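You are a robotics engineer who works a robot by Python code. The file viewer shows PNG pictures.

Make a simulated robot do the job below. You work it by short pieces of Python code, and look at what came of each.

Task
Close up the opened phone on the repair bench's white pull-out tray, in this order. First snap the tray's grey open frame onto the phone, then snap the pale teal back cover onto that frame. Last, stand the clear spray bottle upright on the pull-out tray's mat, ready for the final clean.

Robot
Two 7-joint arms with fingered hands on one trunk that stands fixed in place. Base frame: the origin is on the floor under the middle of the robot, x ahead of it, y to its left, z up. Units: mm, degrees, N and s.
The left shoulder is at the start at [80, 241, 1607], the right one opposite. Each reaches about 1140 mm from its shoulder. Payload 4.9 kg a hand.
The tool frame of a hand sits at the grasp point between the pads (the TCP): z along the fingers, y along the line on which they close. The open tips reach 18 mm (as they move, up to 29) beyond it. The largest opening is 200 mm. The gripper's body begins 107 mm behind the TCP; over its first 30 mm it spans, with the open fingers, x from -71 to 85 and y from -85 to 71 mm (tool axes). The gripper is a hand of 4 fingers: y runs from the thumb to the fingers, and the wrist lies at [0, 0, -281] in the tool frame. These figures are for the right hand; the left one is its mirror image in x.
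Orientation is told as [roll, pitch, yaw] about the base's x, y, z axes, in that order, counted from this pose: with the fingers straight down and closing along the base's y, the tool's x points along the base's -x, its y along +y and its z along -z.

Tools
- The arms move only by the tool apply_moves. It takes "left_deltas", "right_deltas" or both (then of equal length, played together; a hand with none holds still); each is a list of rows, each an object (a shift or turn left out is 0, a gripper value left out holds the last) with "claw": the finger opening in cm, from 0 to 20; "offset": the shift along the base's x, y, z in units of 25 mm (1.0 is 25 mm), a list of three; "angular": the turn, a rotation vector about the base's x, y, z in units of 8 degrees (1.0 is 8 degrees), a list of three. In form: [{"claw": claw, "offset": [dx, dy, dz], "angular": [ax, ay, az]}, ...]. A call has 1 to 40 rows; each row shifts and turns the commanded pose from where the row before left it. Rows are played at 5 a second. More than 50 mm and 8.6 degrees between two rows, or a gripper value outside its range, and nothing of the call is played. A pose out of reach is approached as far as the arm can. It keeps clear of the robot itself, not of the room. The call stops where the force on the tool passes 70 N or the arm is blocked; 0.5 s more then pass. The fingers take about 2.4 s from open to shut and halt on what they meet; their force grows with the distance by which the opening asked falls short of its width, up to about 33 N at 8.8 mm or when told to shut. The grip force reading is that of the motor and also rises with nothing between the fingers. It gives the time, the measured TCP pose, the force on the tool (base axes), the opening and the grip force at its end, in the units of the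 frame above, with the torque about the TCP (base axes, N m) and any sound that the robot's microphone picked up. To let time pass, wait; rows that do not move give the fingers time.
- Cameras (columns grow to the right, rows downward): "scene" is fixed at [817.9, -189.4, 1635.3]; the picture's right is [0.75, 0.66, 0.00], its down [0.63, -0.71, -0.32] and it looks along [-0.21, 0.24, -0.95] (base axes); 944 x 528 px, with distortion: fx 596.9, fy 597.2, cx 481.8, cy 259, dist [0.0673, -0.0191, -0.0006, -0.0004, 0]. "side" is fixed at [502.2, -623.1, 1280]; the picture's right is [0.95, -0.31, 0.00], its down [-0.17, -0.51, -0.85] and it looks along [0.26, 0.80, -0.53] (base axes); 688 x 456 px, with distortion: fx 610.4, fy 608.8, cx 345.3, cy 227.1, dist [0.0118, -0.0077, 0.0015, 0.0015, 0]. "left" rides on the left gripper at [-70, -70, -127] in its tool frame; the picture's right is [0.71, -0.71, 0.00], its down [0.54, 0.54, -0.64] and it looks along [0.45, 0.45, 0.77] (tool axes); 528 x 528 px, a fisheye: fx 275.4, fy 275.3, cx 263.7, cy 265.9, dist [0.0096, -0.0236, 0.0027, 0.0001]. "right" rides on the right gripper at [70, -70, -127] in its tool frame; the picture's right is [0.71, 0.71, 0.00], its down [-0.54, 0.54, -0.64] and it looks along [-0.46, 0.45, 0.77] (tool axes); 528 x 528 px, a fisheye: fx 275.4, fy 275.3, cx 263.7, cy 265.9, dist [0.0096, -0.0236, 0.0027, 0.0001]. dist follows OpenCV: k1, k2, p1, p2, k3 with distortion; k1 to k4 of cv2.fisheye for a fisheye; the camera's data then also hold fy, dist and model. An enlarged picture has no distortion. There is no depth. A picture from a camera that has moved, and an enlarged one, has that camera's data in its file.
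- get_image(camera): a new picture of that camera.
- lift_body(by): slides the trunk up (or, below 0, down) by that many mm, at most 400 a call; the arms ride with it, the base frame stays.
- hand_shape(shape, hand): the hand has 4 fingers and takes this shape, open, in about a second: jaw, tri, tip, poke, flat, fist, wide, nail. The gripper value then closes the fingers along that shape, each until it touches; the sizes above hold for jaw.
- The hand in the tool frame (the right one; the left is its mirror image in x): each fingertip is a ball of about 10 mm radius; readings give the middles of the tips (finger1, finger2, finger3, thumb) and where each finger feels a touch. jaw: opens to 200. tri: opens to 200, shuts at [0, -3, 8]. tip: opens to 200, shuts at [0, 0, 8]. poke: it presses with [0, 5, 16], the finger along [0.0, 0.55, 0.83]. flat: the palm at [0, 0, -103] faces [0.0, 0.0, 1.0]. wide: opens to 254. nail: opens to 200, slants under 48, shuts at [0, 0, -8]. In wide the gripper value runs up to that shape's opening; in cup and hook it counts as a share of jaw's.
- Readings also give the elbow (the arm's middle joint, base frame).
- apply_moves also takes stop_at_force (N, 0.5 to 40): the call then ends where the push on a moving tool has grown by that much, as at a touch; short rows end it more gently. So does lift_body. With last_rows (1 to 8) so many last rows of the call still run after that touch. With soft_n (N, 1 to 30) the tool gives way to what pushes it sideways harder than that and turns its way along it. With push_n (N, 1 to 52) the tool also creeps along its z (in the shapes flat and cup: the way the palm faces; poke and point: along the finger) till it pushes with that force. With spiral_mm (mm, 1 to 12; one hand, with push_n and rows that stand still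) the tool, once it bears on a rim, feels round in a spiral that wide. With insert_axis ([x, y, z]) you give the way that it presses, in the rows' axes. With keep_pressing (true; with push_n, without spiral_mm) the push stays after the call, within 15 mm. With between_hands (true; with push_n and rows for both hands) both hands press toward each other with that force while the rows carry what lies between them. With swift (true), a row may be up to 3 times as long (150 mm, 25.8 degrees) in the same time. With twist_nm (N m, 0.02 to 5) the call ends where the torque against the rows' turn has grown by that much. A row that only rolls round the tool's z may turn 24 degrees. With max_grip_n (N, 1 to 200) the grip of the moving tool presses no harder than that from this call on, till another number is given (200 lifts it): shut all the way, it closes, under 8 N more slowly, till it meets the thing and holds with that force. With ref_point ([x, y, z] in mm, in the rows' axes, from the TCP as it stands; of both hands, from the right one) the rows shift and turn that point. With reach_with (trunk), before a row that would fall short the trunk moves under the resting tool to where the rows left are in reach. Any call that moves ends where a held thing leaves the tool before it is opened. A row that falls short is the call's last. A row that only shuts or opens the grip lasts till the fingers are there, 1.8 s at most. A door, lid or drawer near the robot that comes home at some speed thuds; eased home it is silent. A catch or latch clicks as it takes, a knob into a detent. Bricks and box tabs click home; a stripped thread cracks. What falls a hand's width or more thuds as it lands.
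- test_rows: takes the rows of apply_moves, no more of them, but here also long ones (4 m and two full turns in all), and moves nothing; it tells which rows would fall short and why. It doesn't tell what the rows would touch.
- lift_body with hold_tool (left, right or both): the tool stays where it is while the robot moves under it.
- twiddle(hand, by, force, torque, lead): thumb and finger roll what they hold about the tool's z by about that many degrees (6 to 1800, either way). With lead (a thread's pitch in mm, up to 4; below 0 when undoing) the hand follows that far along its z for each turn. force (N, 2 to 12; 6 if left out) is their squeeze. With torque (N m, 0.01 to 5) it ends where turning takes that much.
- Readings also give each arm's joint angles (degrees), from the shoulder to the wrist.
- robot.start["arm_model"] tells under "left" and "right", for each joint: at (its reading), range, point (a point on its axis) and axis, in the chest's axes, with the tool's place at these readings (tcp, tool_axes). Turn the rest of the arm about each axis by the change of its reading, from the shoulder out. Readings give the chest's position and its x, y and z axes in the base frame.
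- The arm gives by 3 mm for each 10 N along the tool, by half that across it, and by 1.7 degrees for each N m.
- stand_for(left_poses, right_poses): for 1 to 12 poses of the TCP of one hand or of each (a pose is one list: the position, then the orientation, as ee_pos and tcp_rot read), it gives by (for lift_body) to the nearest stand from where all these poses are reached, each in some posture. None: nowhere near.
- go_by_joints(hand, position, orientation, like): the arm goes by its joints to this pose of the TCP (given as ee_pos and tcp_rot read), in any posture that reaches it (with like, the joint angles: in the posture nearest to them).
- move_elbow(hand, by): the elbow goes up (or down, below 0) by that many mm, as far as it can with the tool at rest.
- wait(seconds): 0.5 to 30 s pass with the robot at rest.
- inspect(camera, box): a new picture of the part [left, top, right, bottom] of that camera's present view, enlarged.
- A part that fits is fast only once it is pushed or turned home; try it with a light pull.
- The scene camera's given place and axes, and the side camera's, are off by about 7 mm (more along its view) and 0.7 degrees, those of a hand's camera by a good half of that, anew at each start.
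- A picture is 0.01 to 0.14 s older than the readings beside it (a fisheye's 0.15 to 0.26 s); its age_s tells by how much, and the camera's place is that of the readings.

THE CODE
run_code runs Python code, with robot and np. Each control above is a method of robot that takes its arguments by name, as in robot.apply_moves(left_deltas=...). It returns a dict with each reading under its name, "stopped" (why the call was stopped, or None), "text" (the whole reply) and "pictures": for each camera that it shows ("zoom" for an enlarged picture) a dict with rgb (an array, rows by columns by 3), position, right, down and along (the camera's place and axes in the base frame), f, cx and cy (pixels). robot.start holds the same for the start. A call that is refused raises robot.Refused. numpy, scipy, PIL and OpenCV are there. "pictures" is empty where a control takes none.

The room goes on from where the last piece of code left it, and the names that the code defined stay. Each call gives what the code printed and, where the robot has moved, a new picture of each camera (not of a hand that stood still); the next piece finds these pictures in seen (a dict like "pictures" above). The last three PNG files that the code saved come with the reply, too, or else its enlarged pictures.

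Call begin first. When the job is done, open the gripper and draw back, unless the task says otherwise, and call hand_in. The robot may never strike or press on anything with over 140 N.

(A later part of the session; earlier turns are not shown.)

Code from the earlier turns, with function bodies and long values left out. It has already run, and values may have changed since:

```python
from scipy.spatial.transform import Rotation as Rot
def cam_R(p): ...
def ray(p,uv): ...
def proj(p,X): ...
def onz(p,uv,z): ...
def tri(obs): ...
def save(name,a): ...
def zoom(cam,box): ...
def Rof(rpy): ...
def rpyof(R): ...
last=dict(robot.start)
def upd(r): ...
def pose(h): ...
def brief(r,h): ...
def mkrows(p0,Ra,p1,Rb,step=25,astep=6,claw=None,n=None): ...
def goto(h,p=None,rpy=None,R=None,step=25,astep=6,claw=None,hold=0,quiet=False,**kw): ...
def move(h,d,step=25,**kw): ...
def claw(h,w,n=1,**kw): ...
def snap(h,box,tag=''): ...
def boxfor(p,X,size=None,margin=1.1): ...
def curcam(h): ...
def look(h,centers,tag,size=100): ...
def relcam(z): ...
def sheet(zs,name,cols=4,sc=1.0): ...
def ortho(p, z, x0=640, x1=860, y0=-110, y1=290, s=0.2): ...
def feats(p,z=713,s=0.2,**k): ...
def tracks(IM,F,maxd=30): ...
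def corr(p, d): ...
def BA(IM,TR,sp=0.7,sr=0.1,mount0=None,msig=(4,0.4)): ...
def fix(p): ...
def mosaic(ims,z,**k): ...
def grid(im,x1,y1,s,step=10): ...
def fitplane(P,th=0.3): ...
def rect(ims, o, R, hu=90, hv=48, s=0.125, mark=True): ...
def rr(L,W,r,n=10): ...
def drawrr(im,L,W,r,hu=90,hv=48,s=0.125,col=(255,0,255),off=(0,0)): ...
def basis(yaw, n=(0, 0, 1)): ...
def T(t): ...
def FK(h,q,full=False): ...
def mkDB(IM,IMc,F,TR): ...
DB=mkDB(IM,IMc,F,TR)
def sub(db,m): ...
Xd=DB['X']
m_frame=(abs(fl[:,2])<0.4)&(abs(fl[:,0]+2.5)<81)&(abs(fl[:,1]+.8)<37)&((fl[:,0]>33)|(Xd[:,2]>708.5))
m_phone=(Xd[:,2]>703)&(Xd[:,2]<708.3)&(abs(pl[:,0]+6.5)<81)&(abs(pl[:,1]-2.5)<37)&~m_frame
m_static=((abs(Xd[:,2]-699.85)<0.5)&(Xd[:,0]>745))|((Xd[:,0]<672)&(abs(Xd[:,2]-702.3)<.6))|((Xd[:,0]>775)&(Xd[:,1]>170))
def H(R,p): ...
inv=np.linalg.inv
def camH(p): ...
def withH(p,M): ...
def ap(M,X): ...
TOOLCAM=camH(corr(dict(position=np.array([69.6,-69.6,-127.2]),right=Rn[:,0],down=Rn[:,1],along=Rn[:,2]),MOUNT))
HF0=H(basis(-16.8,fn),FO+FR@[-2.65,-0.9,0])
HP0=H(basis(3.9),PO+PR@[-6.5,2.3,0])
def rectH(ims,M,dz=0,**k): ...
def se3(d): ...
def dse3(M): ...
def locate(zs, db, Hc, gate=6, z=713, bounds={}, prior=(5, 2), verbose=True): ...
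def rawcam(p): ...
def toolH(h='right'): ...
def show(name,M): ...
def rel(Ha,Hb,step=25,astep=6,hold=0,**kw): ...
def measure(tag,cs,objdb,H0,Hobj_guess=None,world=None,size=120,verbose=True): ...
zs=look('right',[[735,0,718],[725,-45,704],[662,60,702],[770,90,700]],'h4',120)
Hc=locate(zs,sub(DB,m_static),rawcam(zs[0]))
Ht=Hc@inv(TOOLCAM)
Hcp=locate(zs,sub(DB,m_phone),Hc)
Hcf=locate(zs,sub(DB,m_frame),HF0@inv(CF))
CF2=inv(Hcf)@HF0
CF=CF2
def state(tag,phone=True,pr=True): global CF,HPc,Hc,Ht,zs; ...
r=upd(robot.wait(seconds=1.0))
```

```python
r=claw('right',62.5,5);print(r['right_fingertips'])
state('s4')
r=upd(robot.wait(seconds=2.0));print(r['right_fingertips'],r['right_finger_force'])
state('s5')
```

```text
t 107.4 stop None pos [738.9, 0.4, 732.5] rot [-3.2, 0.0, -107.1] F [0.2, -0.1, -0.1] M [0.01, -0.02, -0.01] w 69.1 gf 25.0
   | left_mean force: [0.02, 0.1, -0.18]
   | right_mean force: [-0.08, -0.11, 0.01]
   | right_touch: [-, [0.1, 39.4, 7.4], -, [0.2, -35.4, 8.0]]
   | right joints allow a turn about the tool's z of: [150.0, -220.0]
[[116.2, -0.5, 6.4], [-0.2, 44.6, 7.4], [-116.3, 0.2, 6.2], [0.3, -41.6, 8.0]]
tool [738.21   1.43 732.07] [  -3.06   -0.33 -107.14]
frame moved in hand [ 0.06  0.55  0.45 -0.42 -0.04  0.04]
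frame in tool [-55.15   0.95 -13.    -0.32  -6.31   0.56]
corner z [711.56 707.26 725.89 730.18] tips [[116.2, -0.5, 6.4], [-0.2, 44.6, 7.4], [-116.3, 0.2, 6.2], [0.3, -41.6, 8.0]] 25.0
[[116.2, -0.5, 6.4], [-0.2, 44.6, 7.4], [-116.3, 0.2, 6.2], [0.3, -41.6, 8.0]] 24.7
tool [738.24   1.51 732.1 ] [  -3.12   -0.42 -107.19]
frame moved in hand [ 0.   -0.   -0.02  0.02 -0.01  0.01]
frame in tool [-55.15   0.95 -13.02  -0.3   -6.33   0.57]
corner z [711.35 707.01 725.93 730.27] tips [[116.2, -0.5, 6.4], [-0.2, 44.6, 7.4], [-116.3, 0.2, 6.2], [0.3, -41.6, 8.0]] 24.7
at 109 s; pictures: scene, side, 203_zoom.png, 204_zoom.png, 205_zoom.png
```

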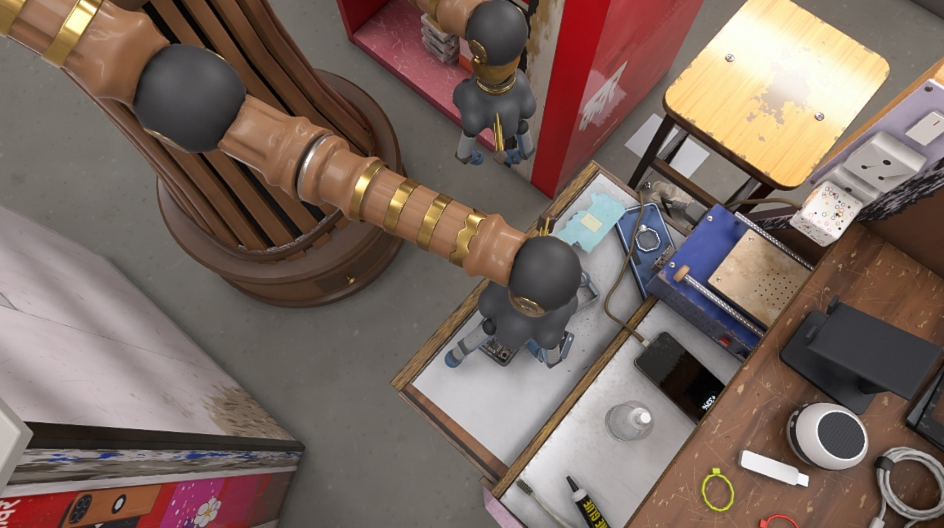

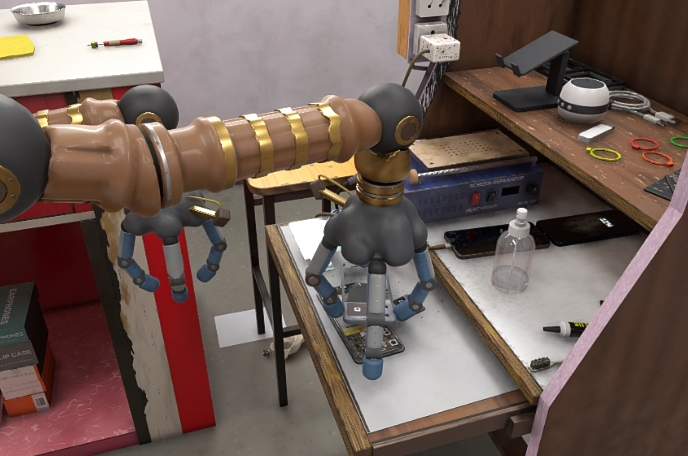

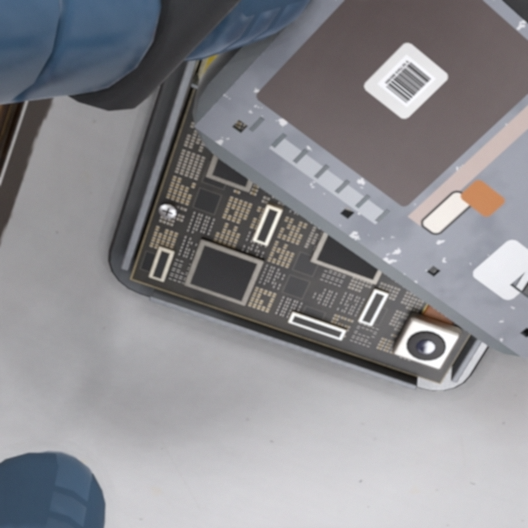

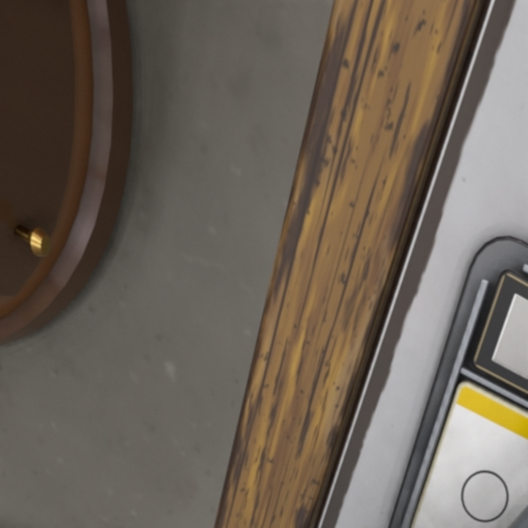

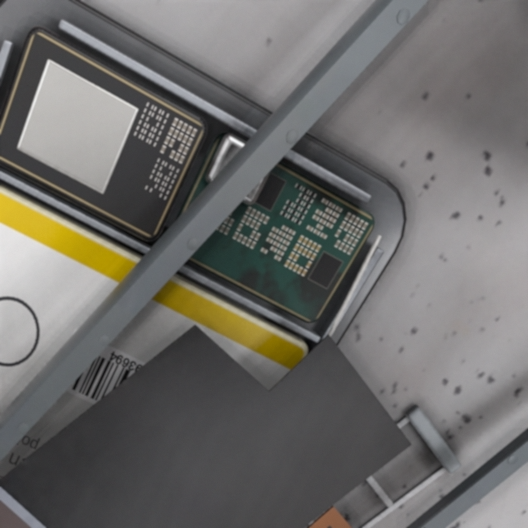

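```python
r=move('right',[0,0,34],step=8)
def tool_for(Hobj,Cobj): return Hobj@inv(TOOLCAM@Cobj)
def frame_target(HP,pitch,ztop_far=711.6,lift=0):
    # frame pitched about its far bottom edge, centred over the phone when it lies down
    Hs=HP.copy();Hs[2,3]=ztop_far+lift
    piv=H(np.eye(3),[-81,0,-4.8])
    return Hs@piv@H(Rot.from_euler('y',-pitch,degrees=True).as_matrix(),[0,0,0])@inv(piv)
Tt=tool_for(frame_target(HP0,4.45,lift=25),CF);show('target',Tt)
Hnow=Ht.copy();Hnow[2,3]+=34
rel(Hnow,Tt,step=10,astep=3)
upd(robot.wait(seconds=0.5));state('s6')
Hcp=locate(zs,sub(DB,m_phone),Hc);print('phone moved',dse3(inv(HP0)@Hc@inv(Hcp)@HP0))
zz=zoom('side',[290,245,430,365])
```

```text
t 110.8 stop None pos [737.9, 1.5, 766.2] rot [-3.1, 0.0, -107.1] F [0.5, -0.2, 0.6] M [0.01, -0.01, -0.01] w 69.1 gf 24.7
   | right_touch: [-, [-0.1, 39.0, 9.1], -, [-0.2, -35.0, 7.9]]
   | right joints allow a turn about the tool's z of: [150.0, -220.0]
target [729.08 -43.27 754.07] [  0.31   1.88 -86.65]
t 112.8 stop None pos [729.9, -43.3, 755.3] rot [0.0, 2.2, -86.7] F [-0.5, 0.0, 0.8] M [-0.01, -0.03, 0.01] w 68.6 gf 23.9
   | right_touch: [-, [0.6, 37.5, 7.9], -, [-0.3, -36.0, 7.6]]
   | right joints allow a turn about the tool's z of: [180.0, -200.0]
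tool [728.54 -42.94 754.  ] [  0.25   2.25 -86.8 ]
frame moved in hand [-0.04 -0.32  0.01  0.2  -0.02 -0.  ]
frame in tool [-55.19   0.63 -13.02  -0.1   -6.35   0.58]
corner z [737.29 737.47 749.05 748.87] tips [[116.2, -0.5, 6.4], [-0.2, 44.6, 7.4], [-116.3, 0.2, 6.2], [0.3, -41.6, 8.0]] 23.8
  matches 8 inliers 7 median 0.14 corr [-0.8   1.91  0.28  0.4   0.21 -0.14]
phone moved [-0.38  0.09 -0.64  0.21 -0.34 -0.25]
at 113 s; pictures: scene, right, side, 213_zoom.png, 214_zoom.png, 215_zoom.png
```

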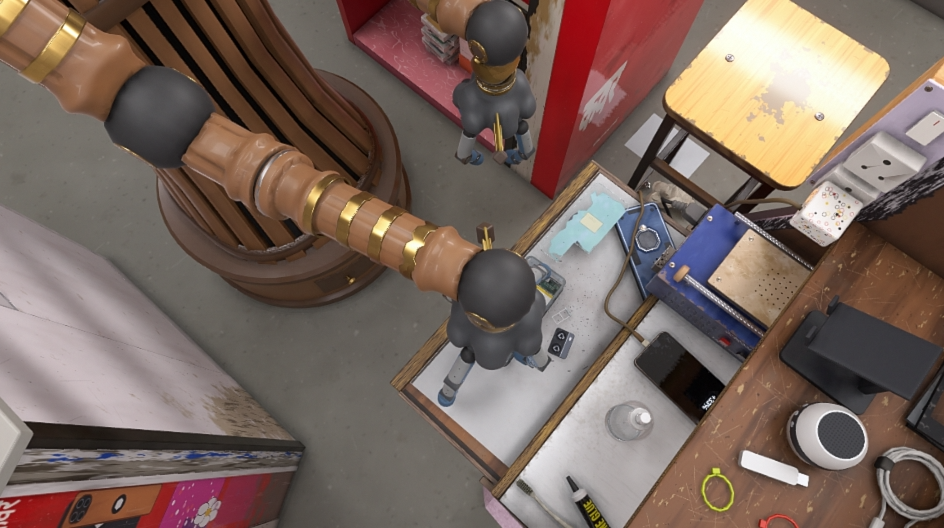

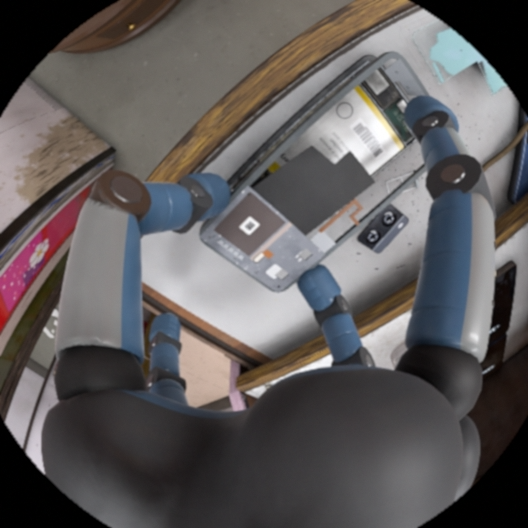

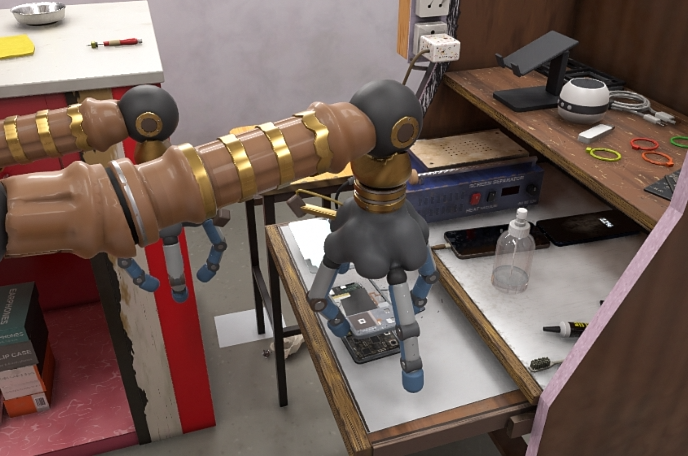

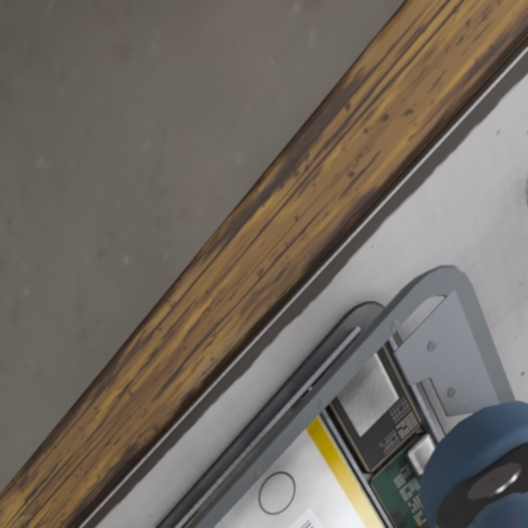

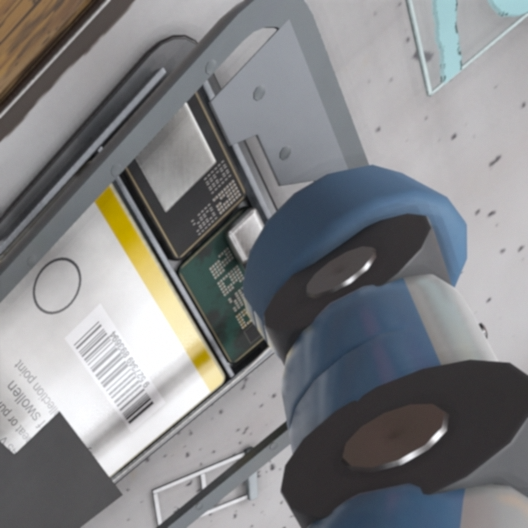

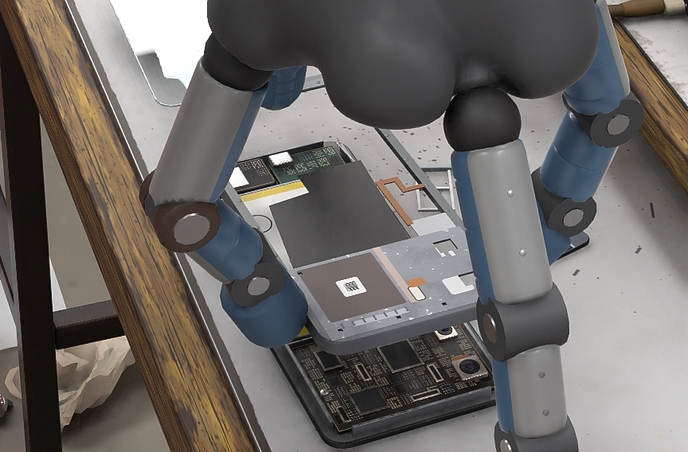

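```python
m_mod=(Xd[:,0]>783)&(Xd[:,1]<45)&(Xd[:,1]>-15)&(Xd[:,2]<704.5)
WORLD=sub(DB,m_static|m_mod)
def state(tag,HP=None):
    global CF,Hc,Ht,zs
    zs=look('right',[ap(toolH(),[0,0,8]),[675,-10,704],[685,70,704],[790,30,700],[740,50,707]],tag,120)
    Hc=locate(zs,WORLD,rawcam(zs[0]),verbose=True,prior=(2,0.3))
    Ht=Hc@inv(TOOLCAM);show('tool',Ht)
    Hcf=locate(zs,sub(DB,m_frame),HF0@inv(CF),verbose=False);CF2=inv(Hcf)@HF0;print('frame moved in hand',dse3(inv(CF)@CF2));CF=CF2
    print('frame in phone',dse3(inv(HP0)@Hc@CF))
    print('corner z',ap(Hc@CF,[[-81,-36,0],[-81,36,0],[81,36,0],[81,-36,0]])[:,2],'tips',last['right_fingertips'],last['right_finger_force'])
state('s7')
save('p1.png',np.vstack([drawrr(drawrr(rectH([withH(z,Hc) for z in zs],HP0,3.4),162,73.4,9),156.6,67,1,col=(0,255,0)),drawrr(rectH([withH(z,Hc) for z in zs],Hc@CF),162,73.4,9)]))
Tt=tool_for(frame_target(HP0,4.45,lift=3),CF);show('target',Tt)
rel(Ht,Tt,step=5,astep=3)
upd(robot.wait(seconds=0.5));state('s8')
save('p2.png',np.vstack([drawrr(drawrr(rectH([withH(z,Hc) for z in zs],HP0,3.4),162,73.4,9),156.6,67,1,col=(0,255,0)),drawrr(rectH([withH(z,Hc) for z in zs],Hc@CF),162,73.4,9)]))
```

```text
matches 104 inliers 102 median 0.19 corr [ 0.04  0.45 -1.16 -0.07  0.02 -0.13]
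tool [728.84 -42.87 754.25] [  0.08   2.17 -86.77]
frame moved in hand [-0.    0.03 -0.02 -0.05 -0.03 -0.01]
frame in phone [-1.13 -0.43 39.71 -0.08 -4.21 -0.11]
corner z [737.42 737.32 749.21 749.31] tips [[116.2, -0.5, 6.4], [-0.2, 44.6, 7.4], [-116.3, 0.2, 6.2], [0.3, -41.6, 8.0]] 23.8
target [729.4  -43.3  732.04] [  0.16   1.93 -86.66]
t 114.7 stop None pos [729.1, -43.5, 731.9] rot [0.5, 2.0, -86.4] F [0.0, 0.0, 0.4] M [-0.03, 0.01, 0.01] w 68.7 gf 23.6
   | right_touch: [-, [0.0, 38.1, 8.1], -, [-0.3, -35.9, 7.8]]
   | right joints allow a turn about the tool's z of: [180.0, -190.0]
  matches 72 inliers 66 median 0.17 corr [ 0.42 -0.44  0.53  0.07  0.02 -0.02]
tool [729.44 -43.54 731.93] [  0.46   1.92 -86.43]
frame moved in hand [ 0.04 -0.01 -0.17 -0.03 -0.03  0.  ]
frame in phone [-0.32 -0.15 17.    0.28 -4.48  0.22]
corner z [714.1  714.44 727.1  726.76] tips [[116.2, -0.5, 6.4], [-0.2, 44.6, 7.4], [-116.3, 0.2, 6.2], [0.3, -41.6, 8.0]] 23.9
at 115 s; pictures: scene, right, side, p1.png, p2.png
```

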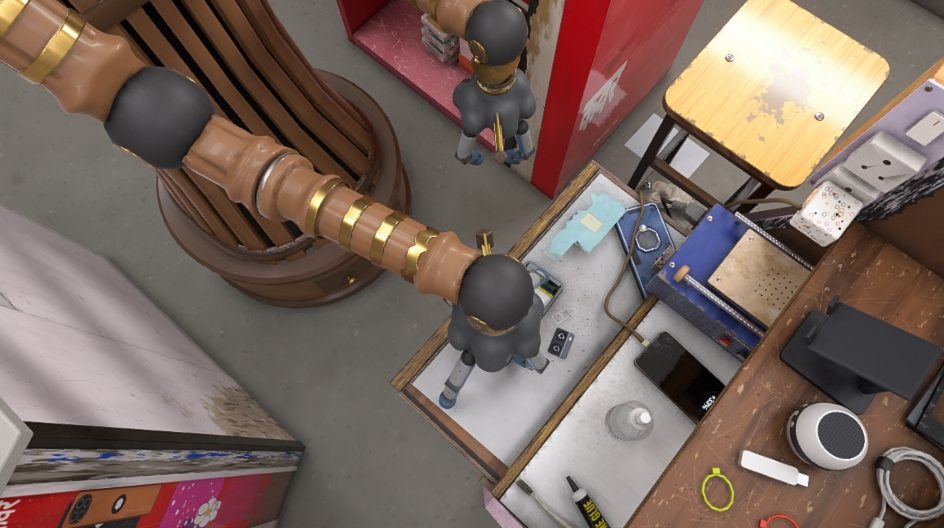

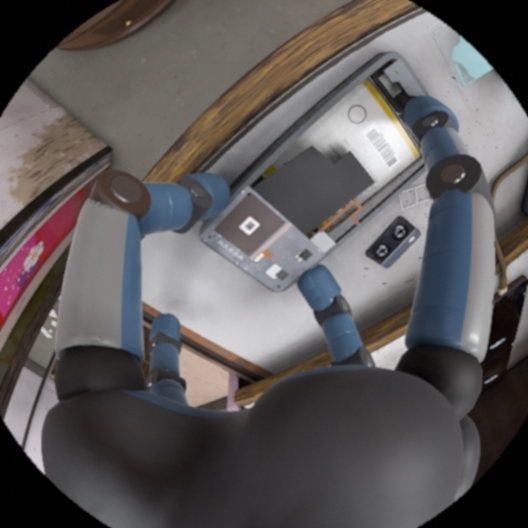

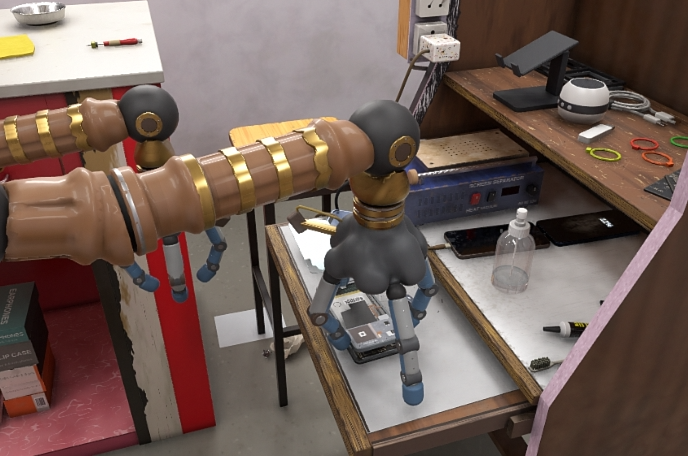

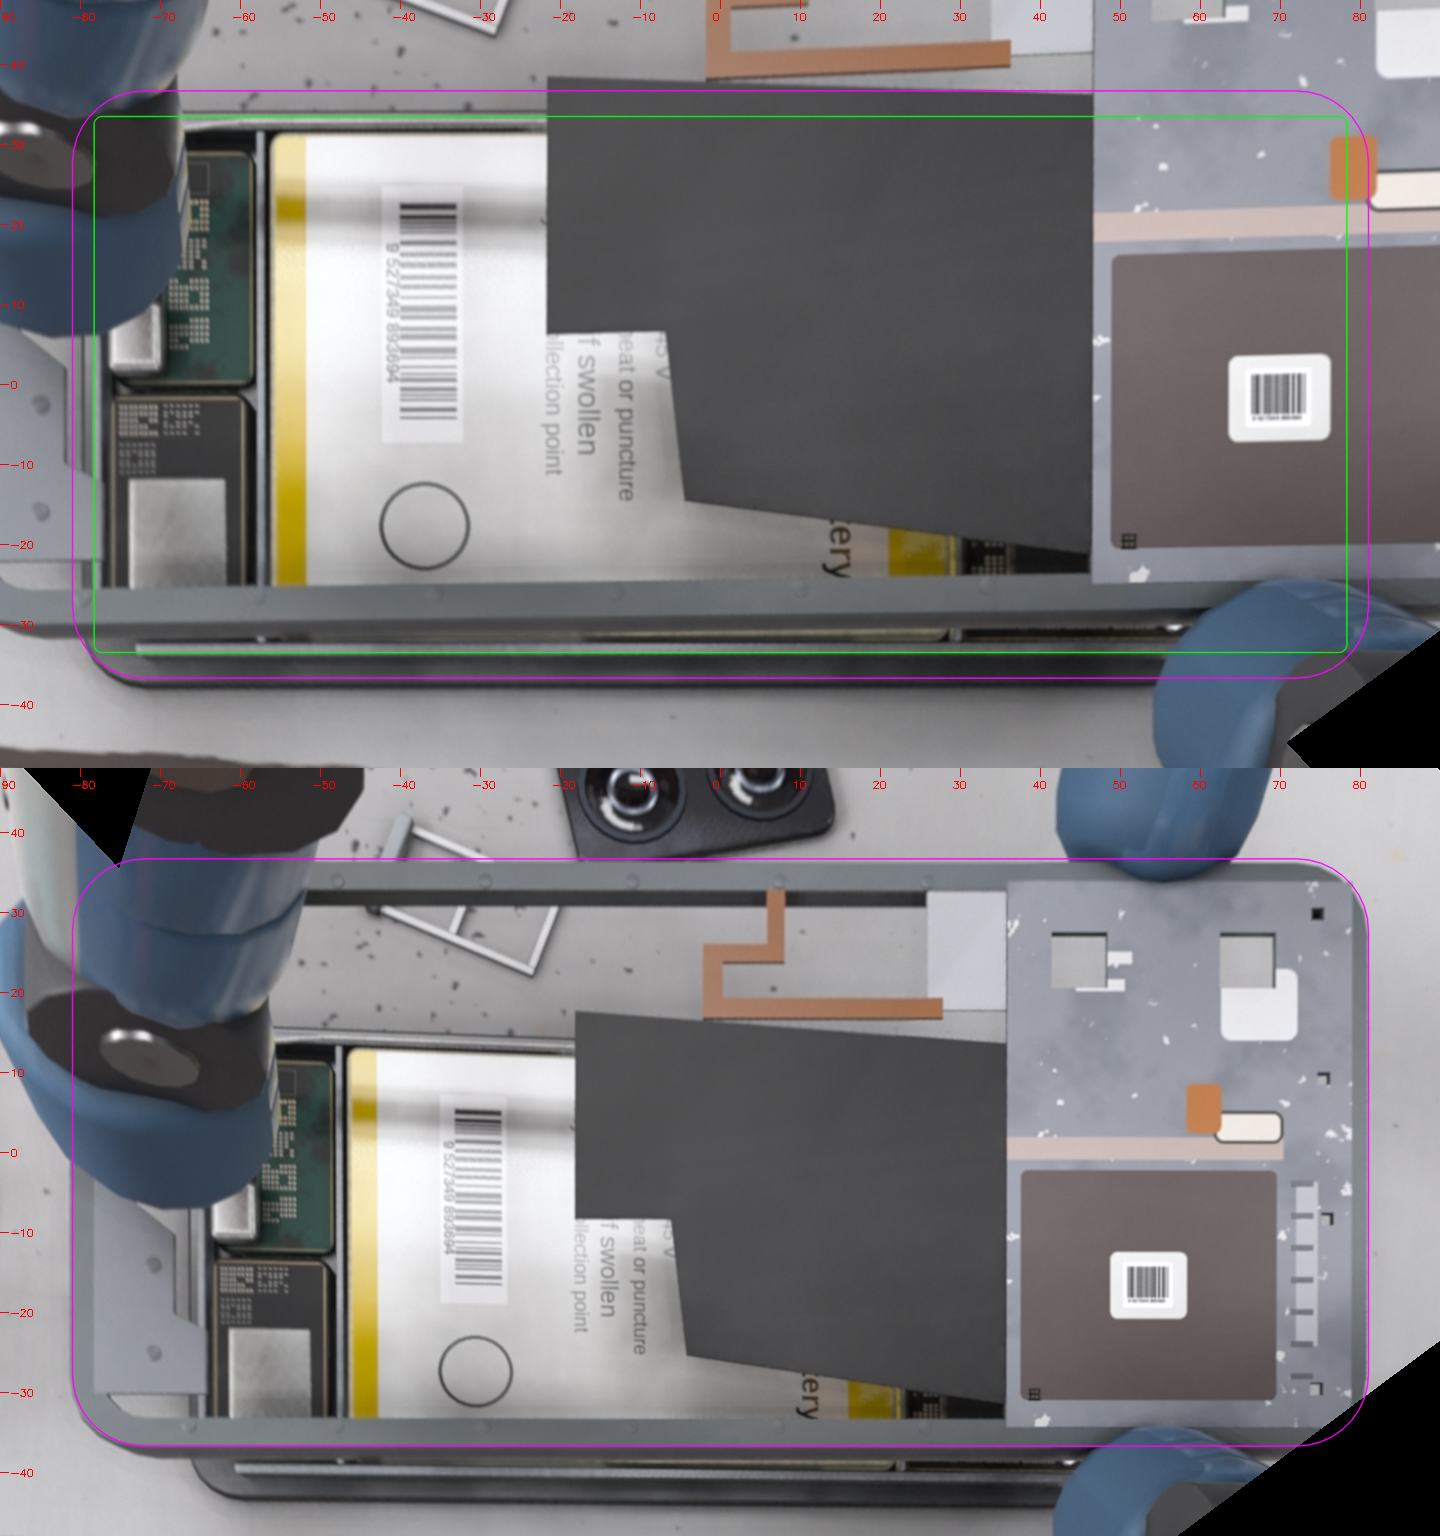

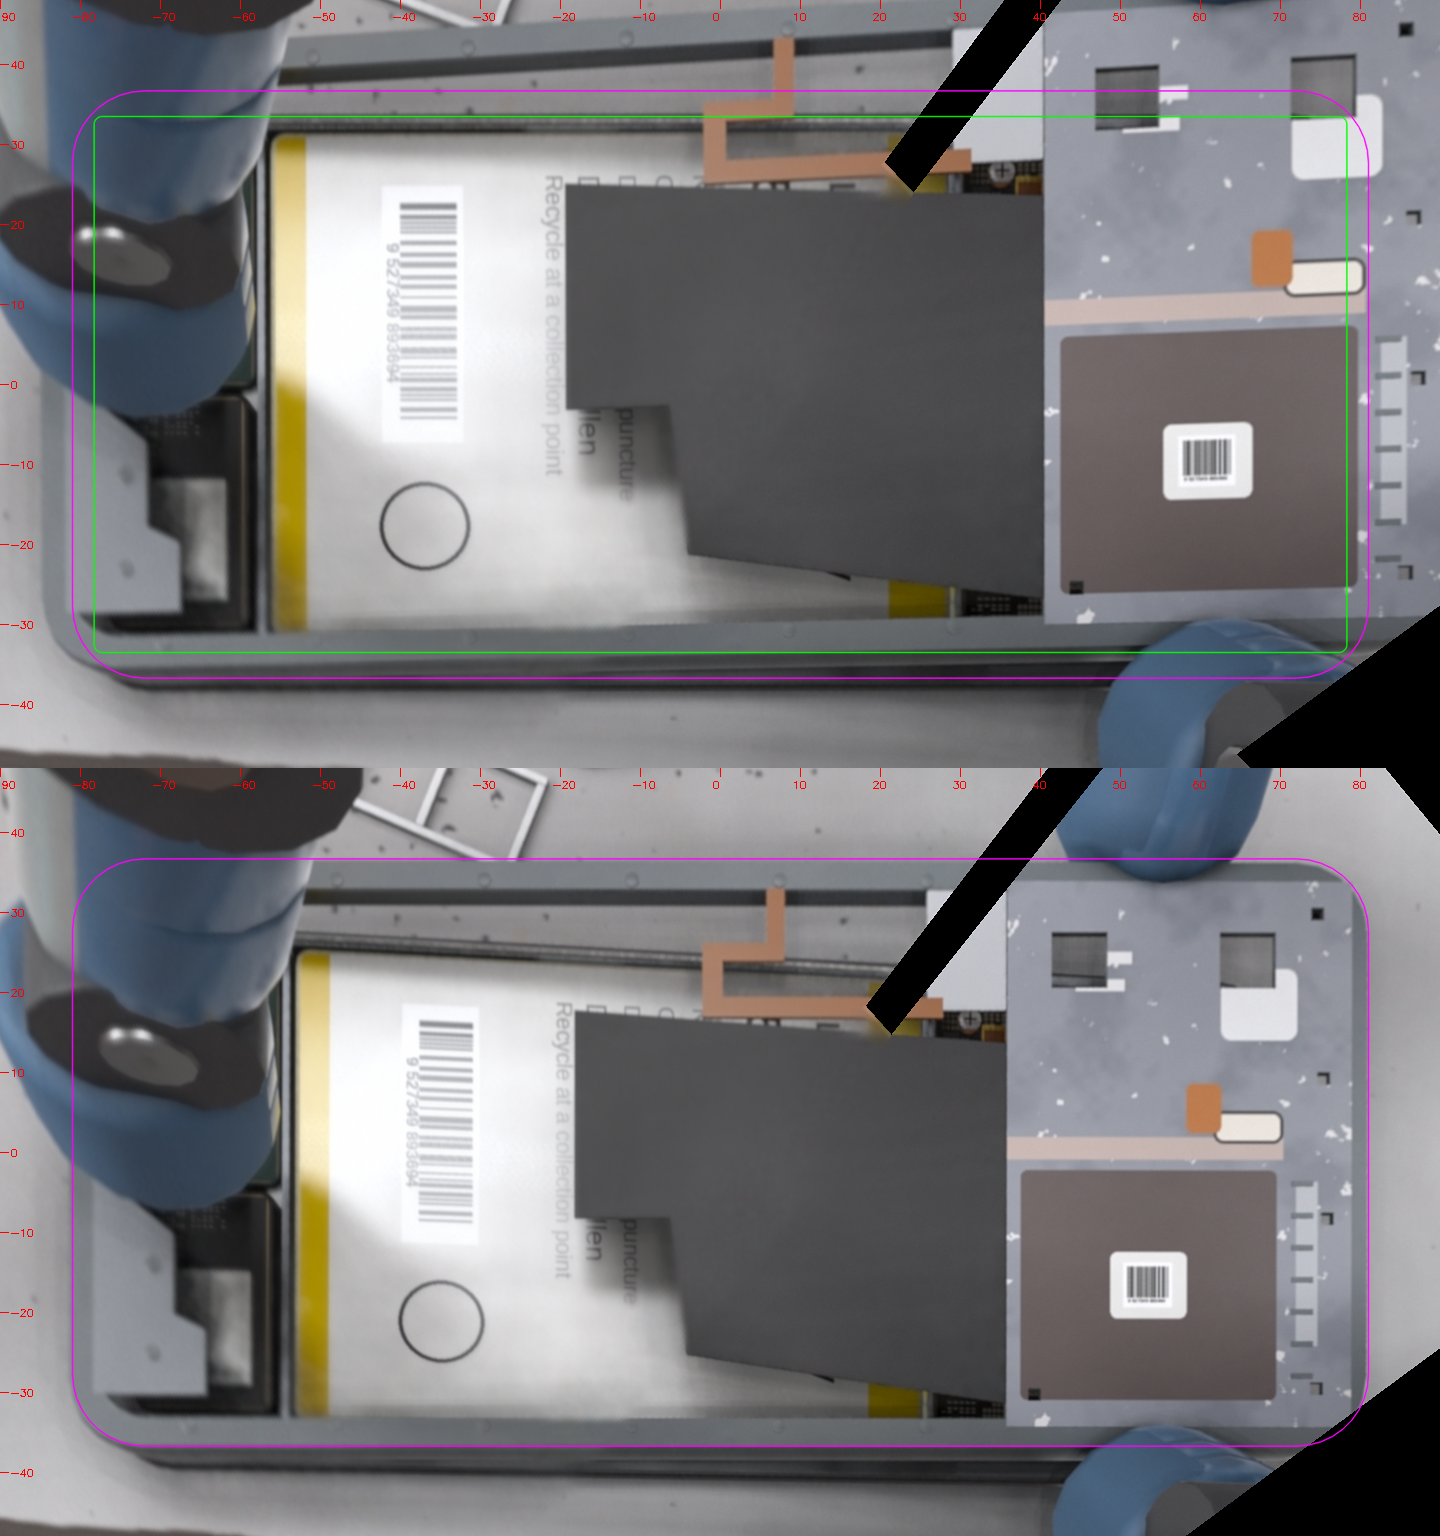

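```python
Tt=tool_for(frame_target(HP0,4.45,lift=0.5),CF);show('target',Tt)
rel(Ht,Tt,step=1.5,astep=1)
r=move('right',[0,0,-4],step=1,stop_at_force=3)
upd(robot.wait(seconds=0.5));state('s9')
def overlay(name='p2.png'):
    save(name,np.vstack([drawrr(drawrr(rectH([withH(z,Hc) for z in zs],HP0,3.4),162,73.4,9),156.6,67,1,col=(0,255,0)),drawrr(rectH([withH(z,Hc) for z in zs],Hc@CF),162,73.4,9)]))
overlay()
```

```text
target [729.4  -43.25 729.68] [  0.19   1.95 -86.66]
t 115.8 stop None pos [729.4, -43.5, 729.7] rot [0.5, 2.0, -86.4] F [-0.1, 0.4, -0.4] M [0.02, 0.0, -0.01] w 68.7 gf 23.7
   | right_touch: [-, [0.3, 38.0, 8.2], -, [-0.1, -36.8, 8.7]]
   | right joints allow a turn about the tool's z of: [180.0, -200.0]
t 116.9 stop None pos [729.4, -44.8, 725.8] rot [0.4, 2.0, -86.4] F [0.2, 0.0, -0.4] M [-0.01, -0.03, 0.01] w 68.7 gf 23.7
   | right_touch: [-, [0.6, 37.9, 8.1], -, [-0.2, -36.0, 7.8]]
   | right joints allow a turn about the tool's z of: [180.0, -190.0]
  matches 55 inliers 51 median 0.21 corr [-1.11 -0.36  0.67 -0.09  0.14  0.08]
tool [729.5  -43.51 725.81] [  0.48   1.96 -86.42]
frame moved in hand [-0.05 -0.03  0.18  0.05 -0.01  0.02]
frame in phone [-0.42 -0.12 11.09  0.36 -4.46  0.24]
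corner z [708.17 708.61 721.2  720.76] tips [[116.2, -0.5, 6.4], [-0.2, 44.6, 7.4], [-116.3, 0.2, 6.2], [0.3, -41.6, 8.0]] 23.9
at 117 s; pictures: scene, right, side, p2.png
```

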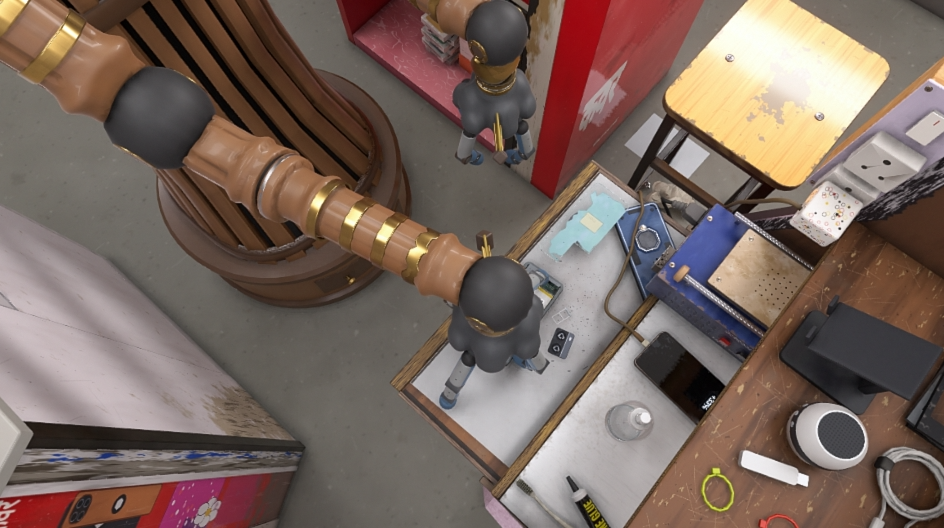

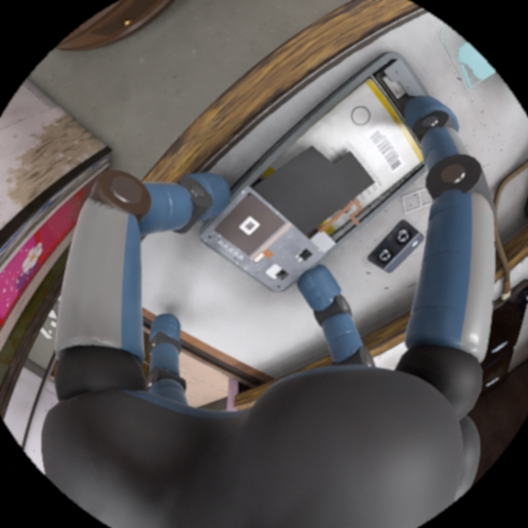

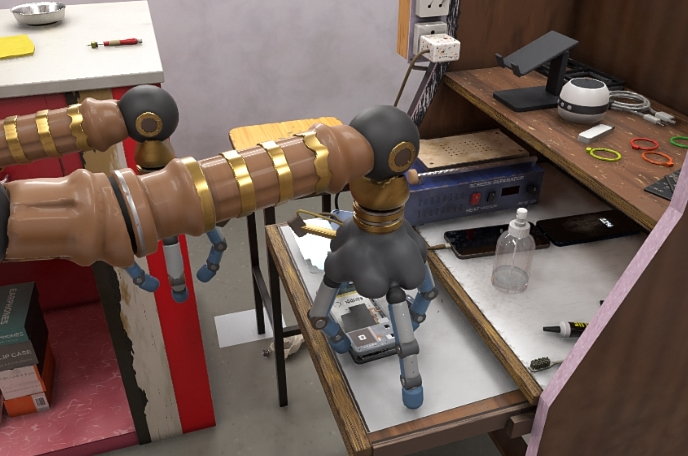

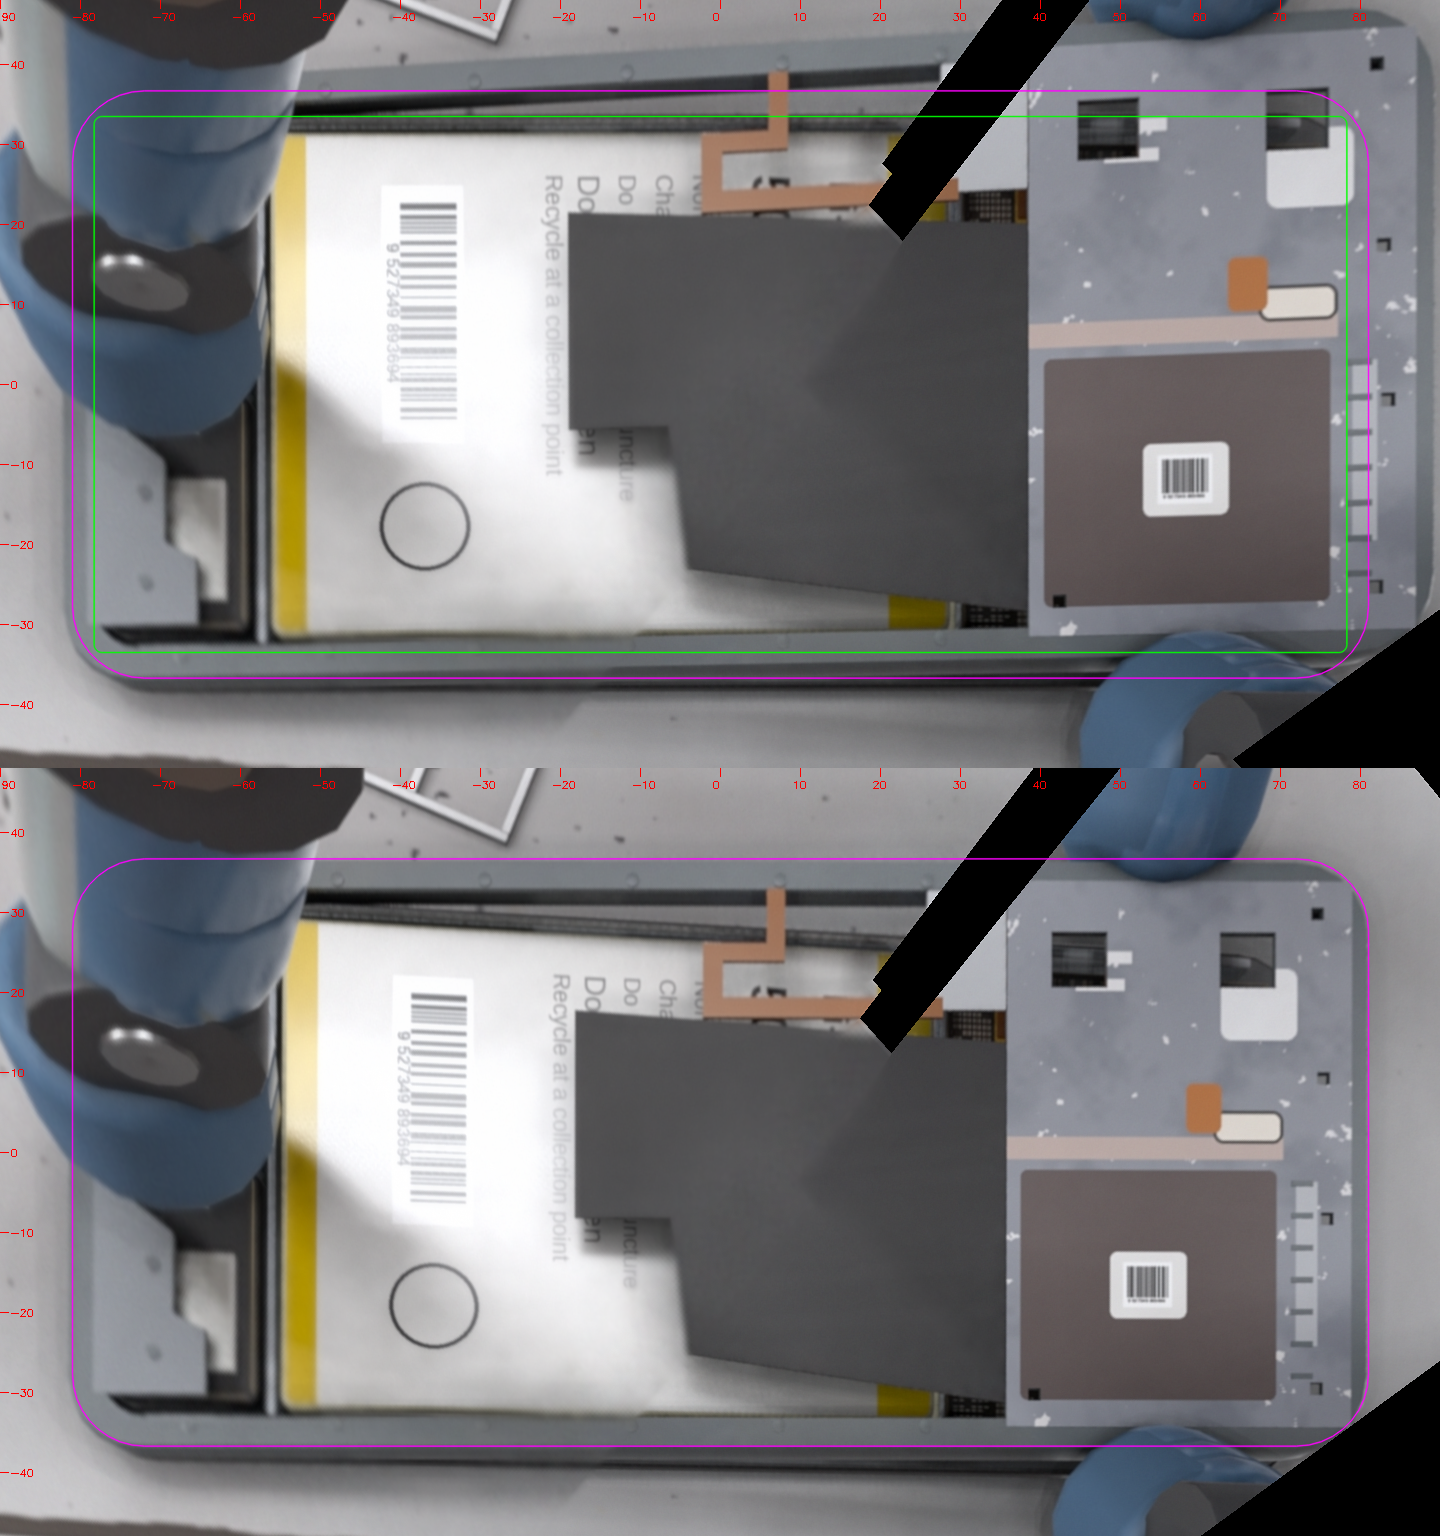

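```python
r=move('right',[0,0,-3],step=1,stop_at_force=2.5)
upd(robot.wait(seconds=0.5));state('s10')
if not r['stopped']:
    r=move('right',[0,0,-4],step=0.7,stop_at_force=2.5)
    upd(robot.wait(seconds=0.5));state('s11')
overlay()
zz=zoom('side',[290,255,430,375])
```

```text
t 118.5 stop None pos [729.9, -43.0, 723.0] rot [0.5, 2.0, -86.4] F [-0.8, 0.1, 0.3] M [0.05, -0.03, -0.05] w 68.7 gf 23.3
   | right_touch: [-, [0.1, 38.5, 7.3], -, [-0.4, -35.0, 8.7]]
   | right joints allow a turn about the tool's z of: [180.0, -190.0]
  matches 63 inliers 58 median 0.23 corr [-0.92  0.28  0.71  0.06 -0.    0.12]
tool [729.16 -43.37 722.38] [  0.42   1.98 -86.43]
frame moved in hand [ 0.   -0.03  1.44  0.04  1.47  0.01]
frame in phone [-0.7  -0.5   9.12  0.33 -2.97  0.26]
corner z [708.33 708.73 717.11 716.71] tips [[116.2, -0.5, 6.4], [-0.2, 44.6, 7.4], [-116.3, 0.2, 6.2], [0.3, -41.6, 8.0]] 24.1
t 121.0 stop stopped in row 6 (right hand): the force on the tool changed by as much as was asked; the commanded pose now lies on the row's line, as far along as the tool got pos [729.9, -43.7, 718.2] rot [0.4, 2.0, -86.4] F [0.0, 0.5, -0.8] M [-0.02, -0.04, -0.01] w 68.6 gf 24.4
   | right_touch: [-, [0.2, 38.3, 8.8], -, [-0.1, -36.3, 7.0]]
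   | right joints allow a turn about the tool's z of: [180.0, -200.0]
   | stopped in row 6 (right hand): the force on the tool changed by as much as was asked; the commanded pose now lies on the row's line, as far along as the tool got
  matches 52 inliers 49 median 0.2 corr [-0.82  0.09  0.57  0.22  0.03  0.13]
tool [729.59 -43.21 719.04] [  0.4    2.   -86.43]
frame moved in hand [ 0.07  0.05  1.26 -0.03  1.39 -0.03]
frame in phone [-0.82 -0.    7.04  0.27 -1.56  0.22]
corner z [708.27 708.61 713.02 712.68] tips [[116.2, -0.5, 6.4], [-0.2, 44.6, 7.4], [-116.3, 0.2, 6.2], [0.3, -41.6, 8.0]] 23.5
at 122 s; pictures: scene, right, side, p2.png
```

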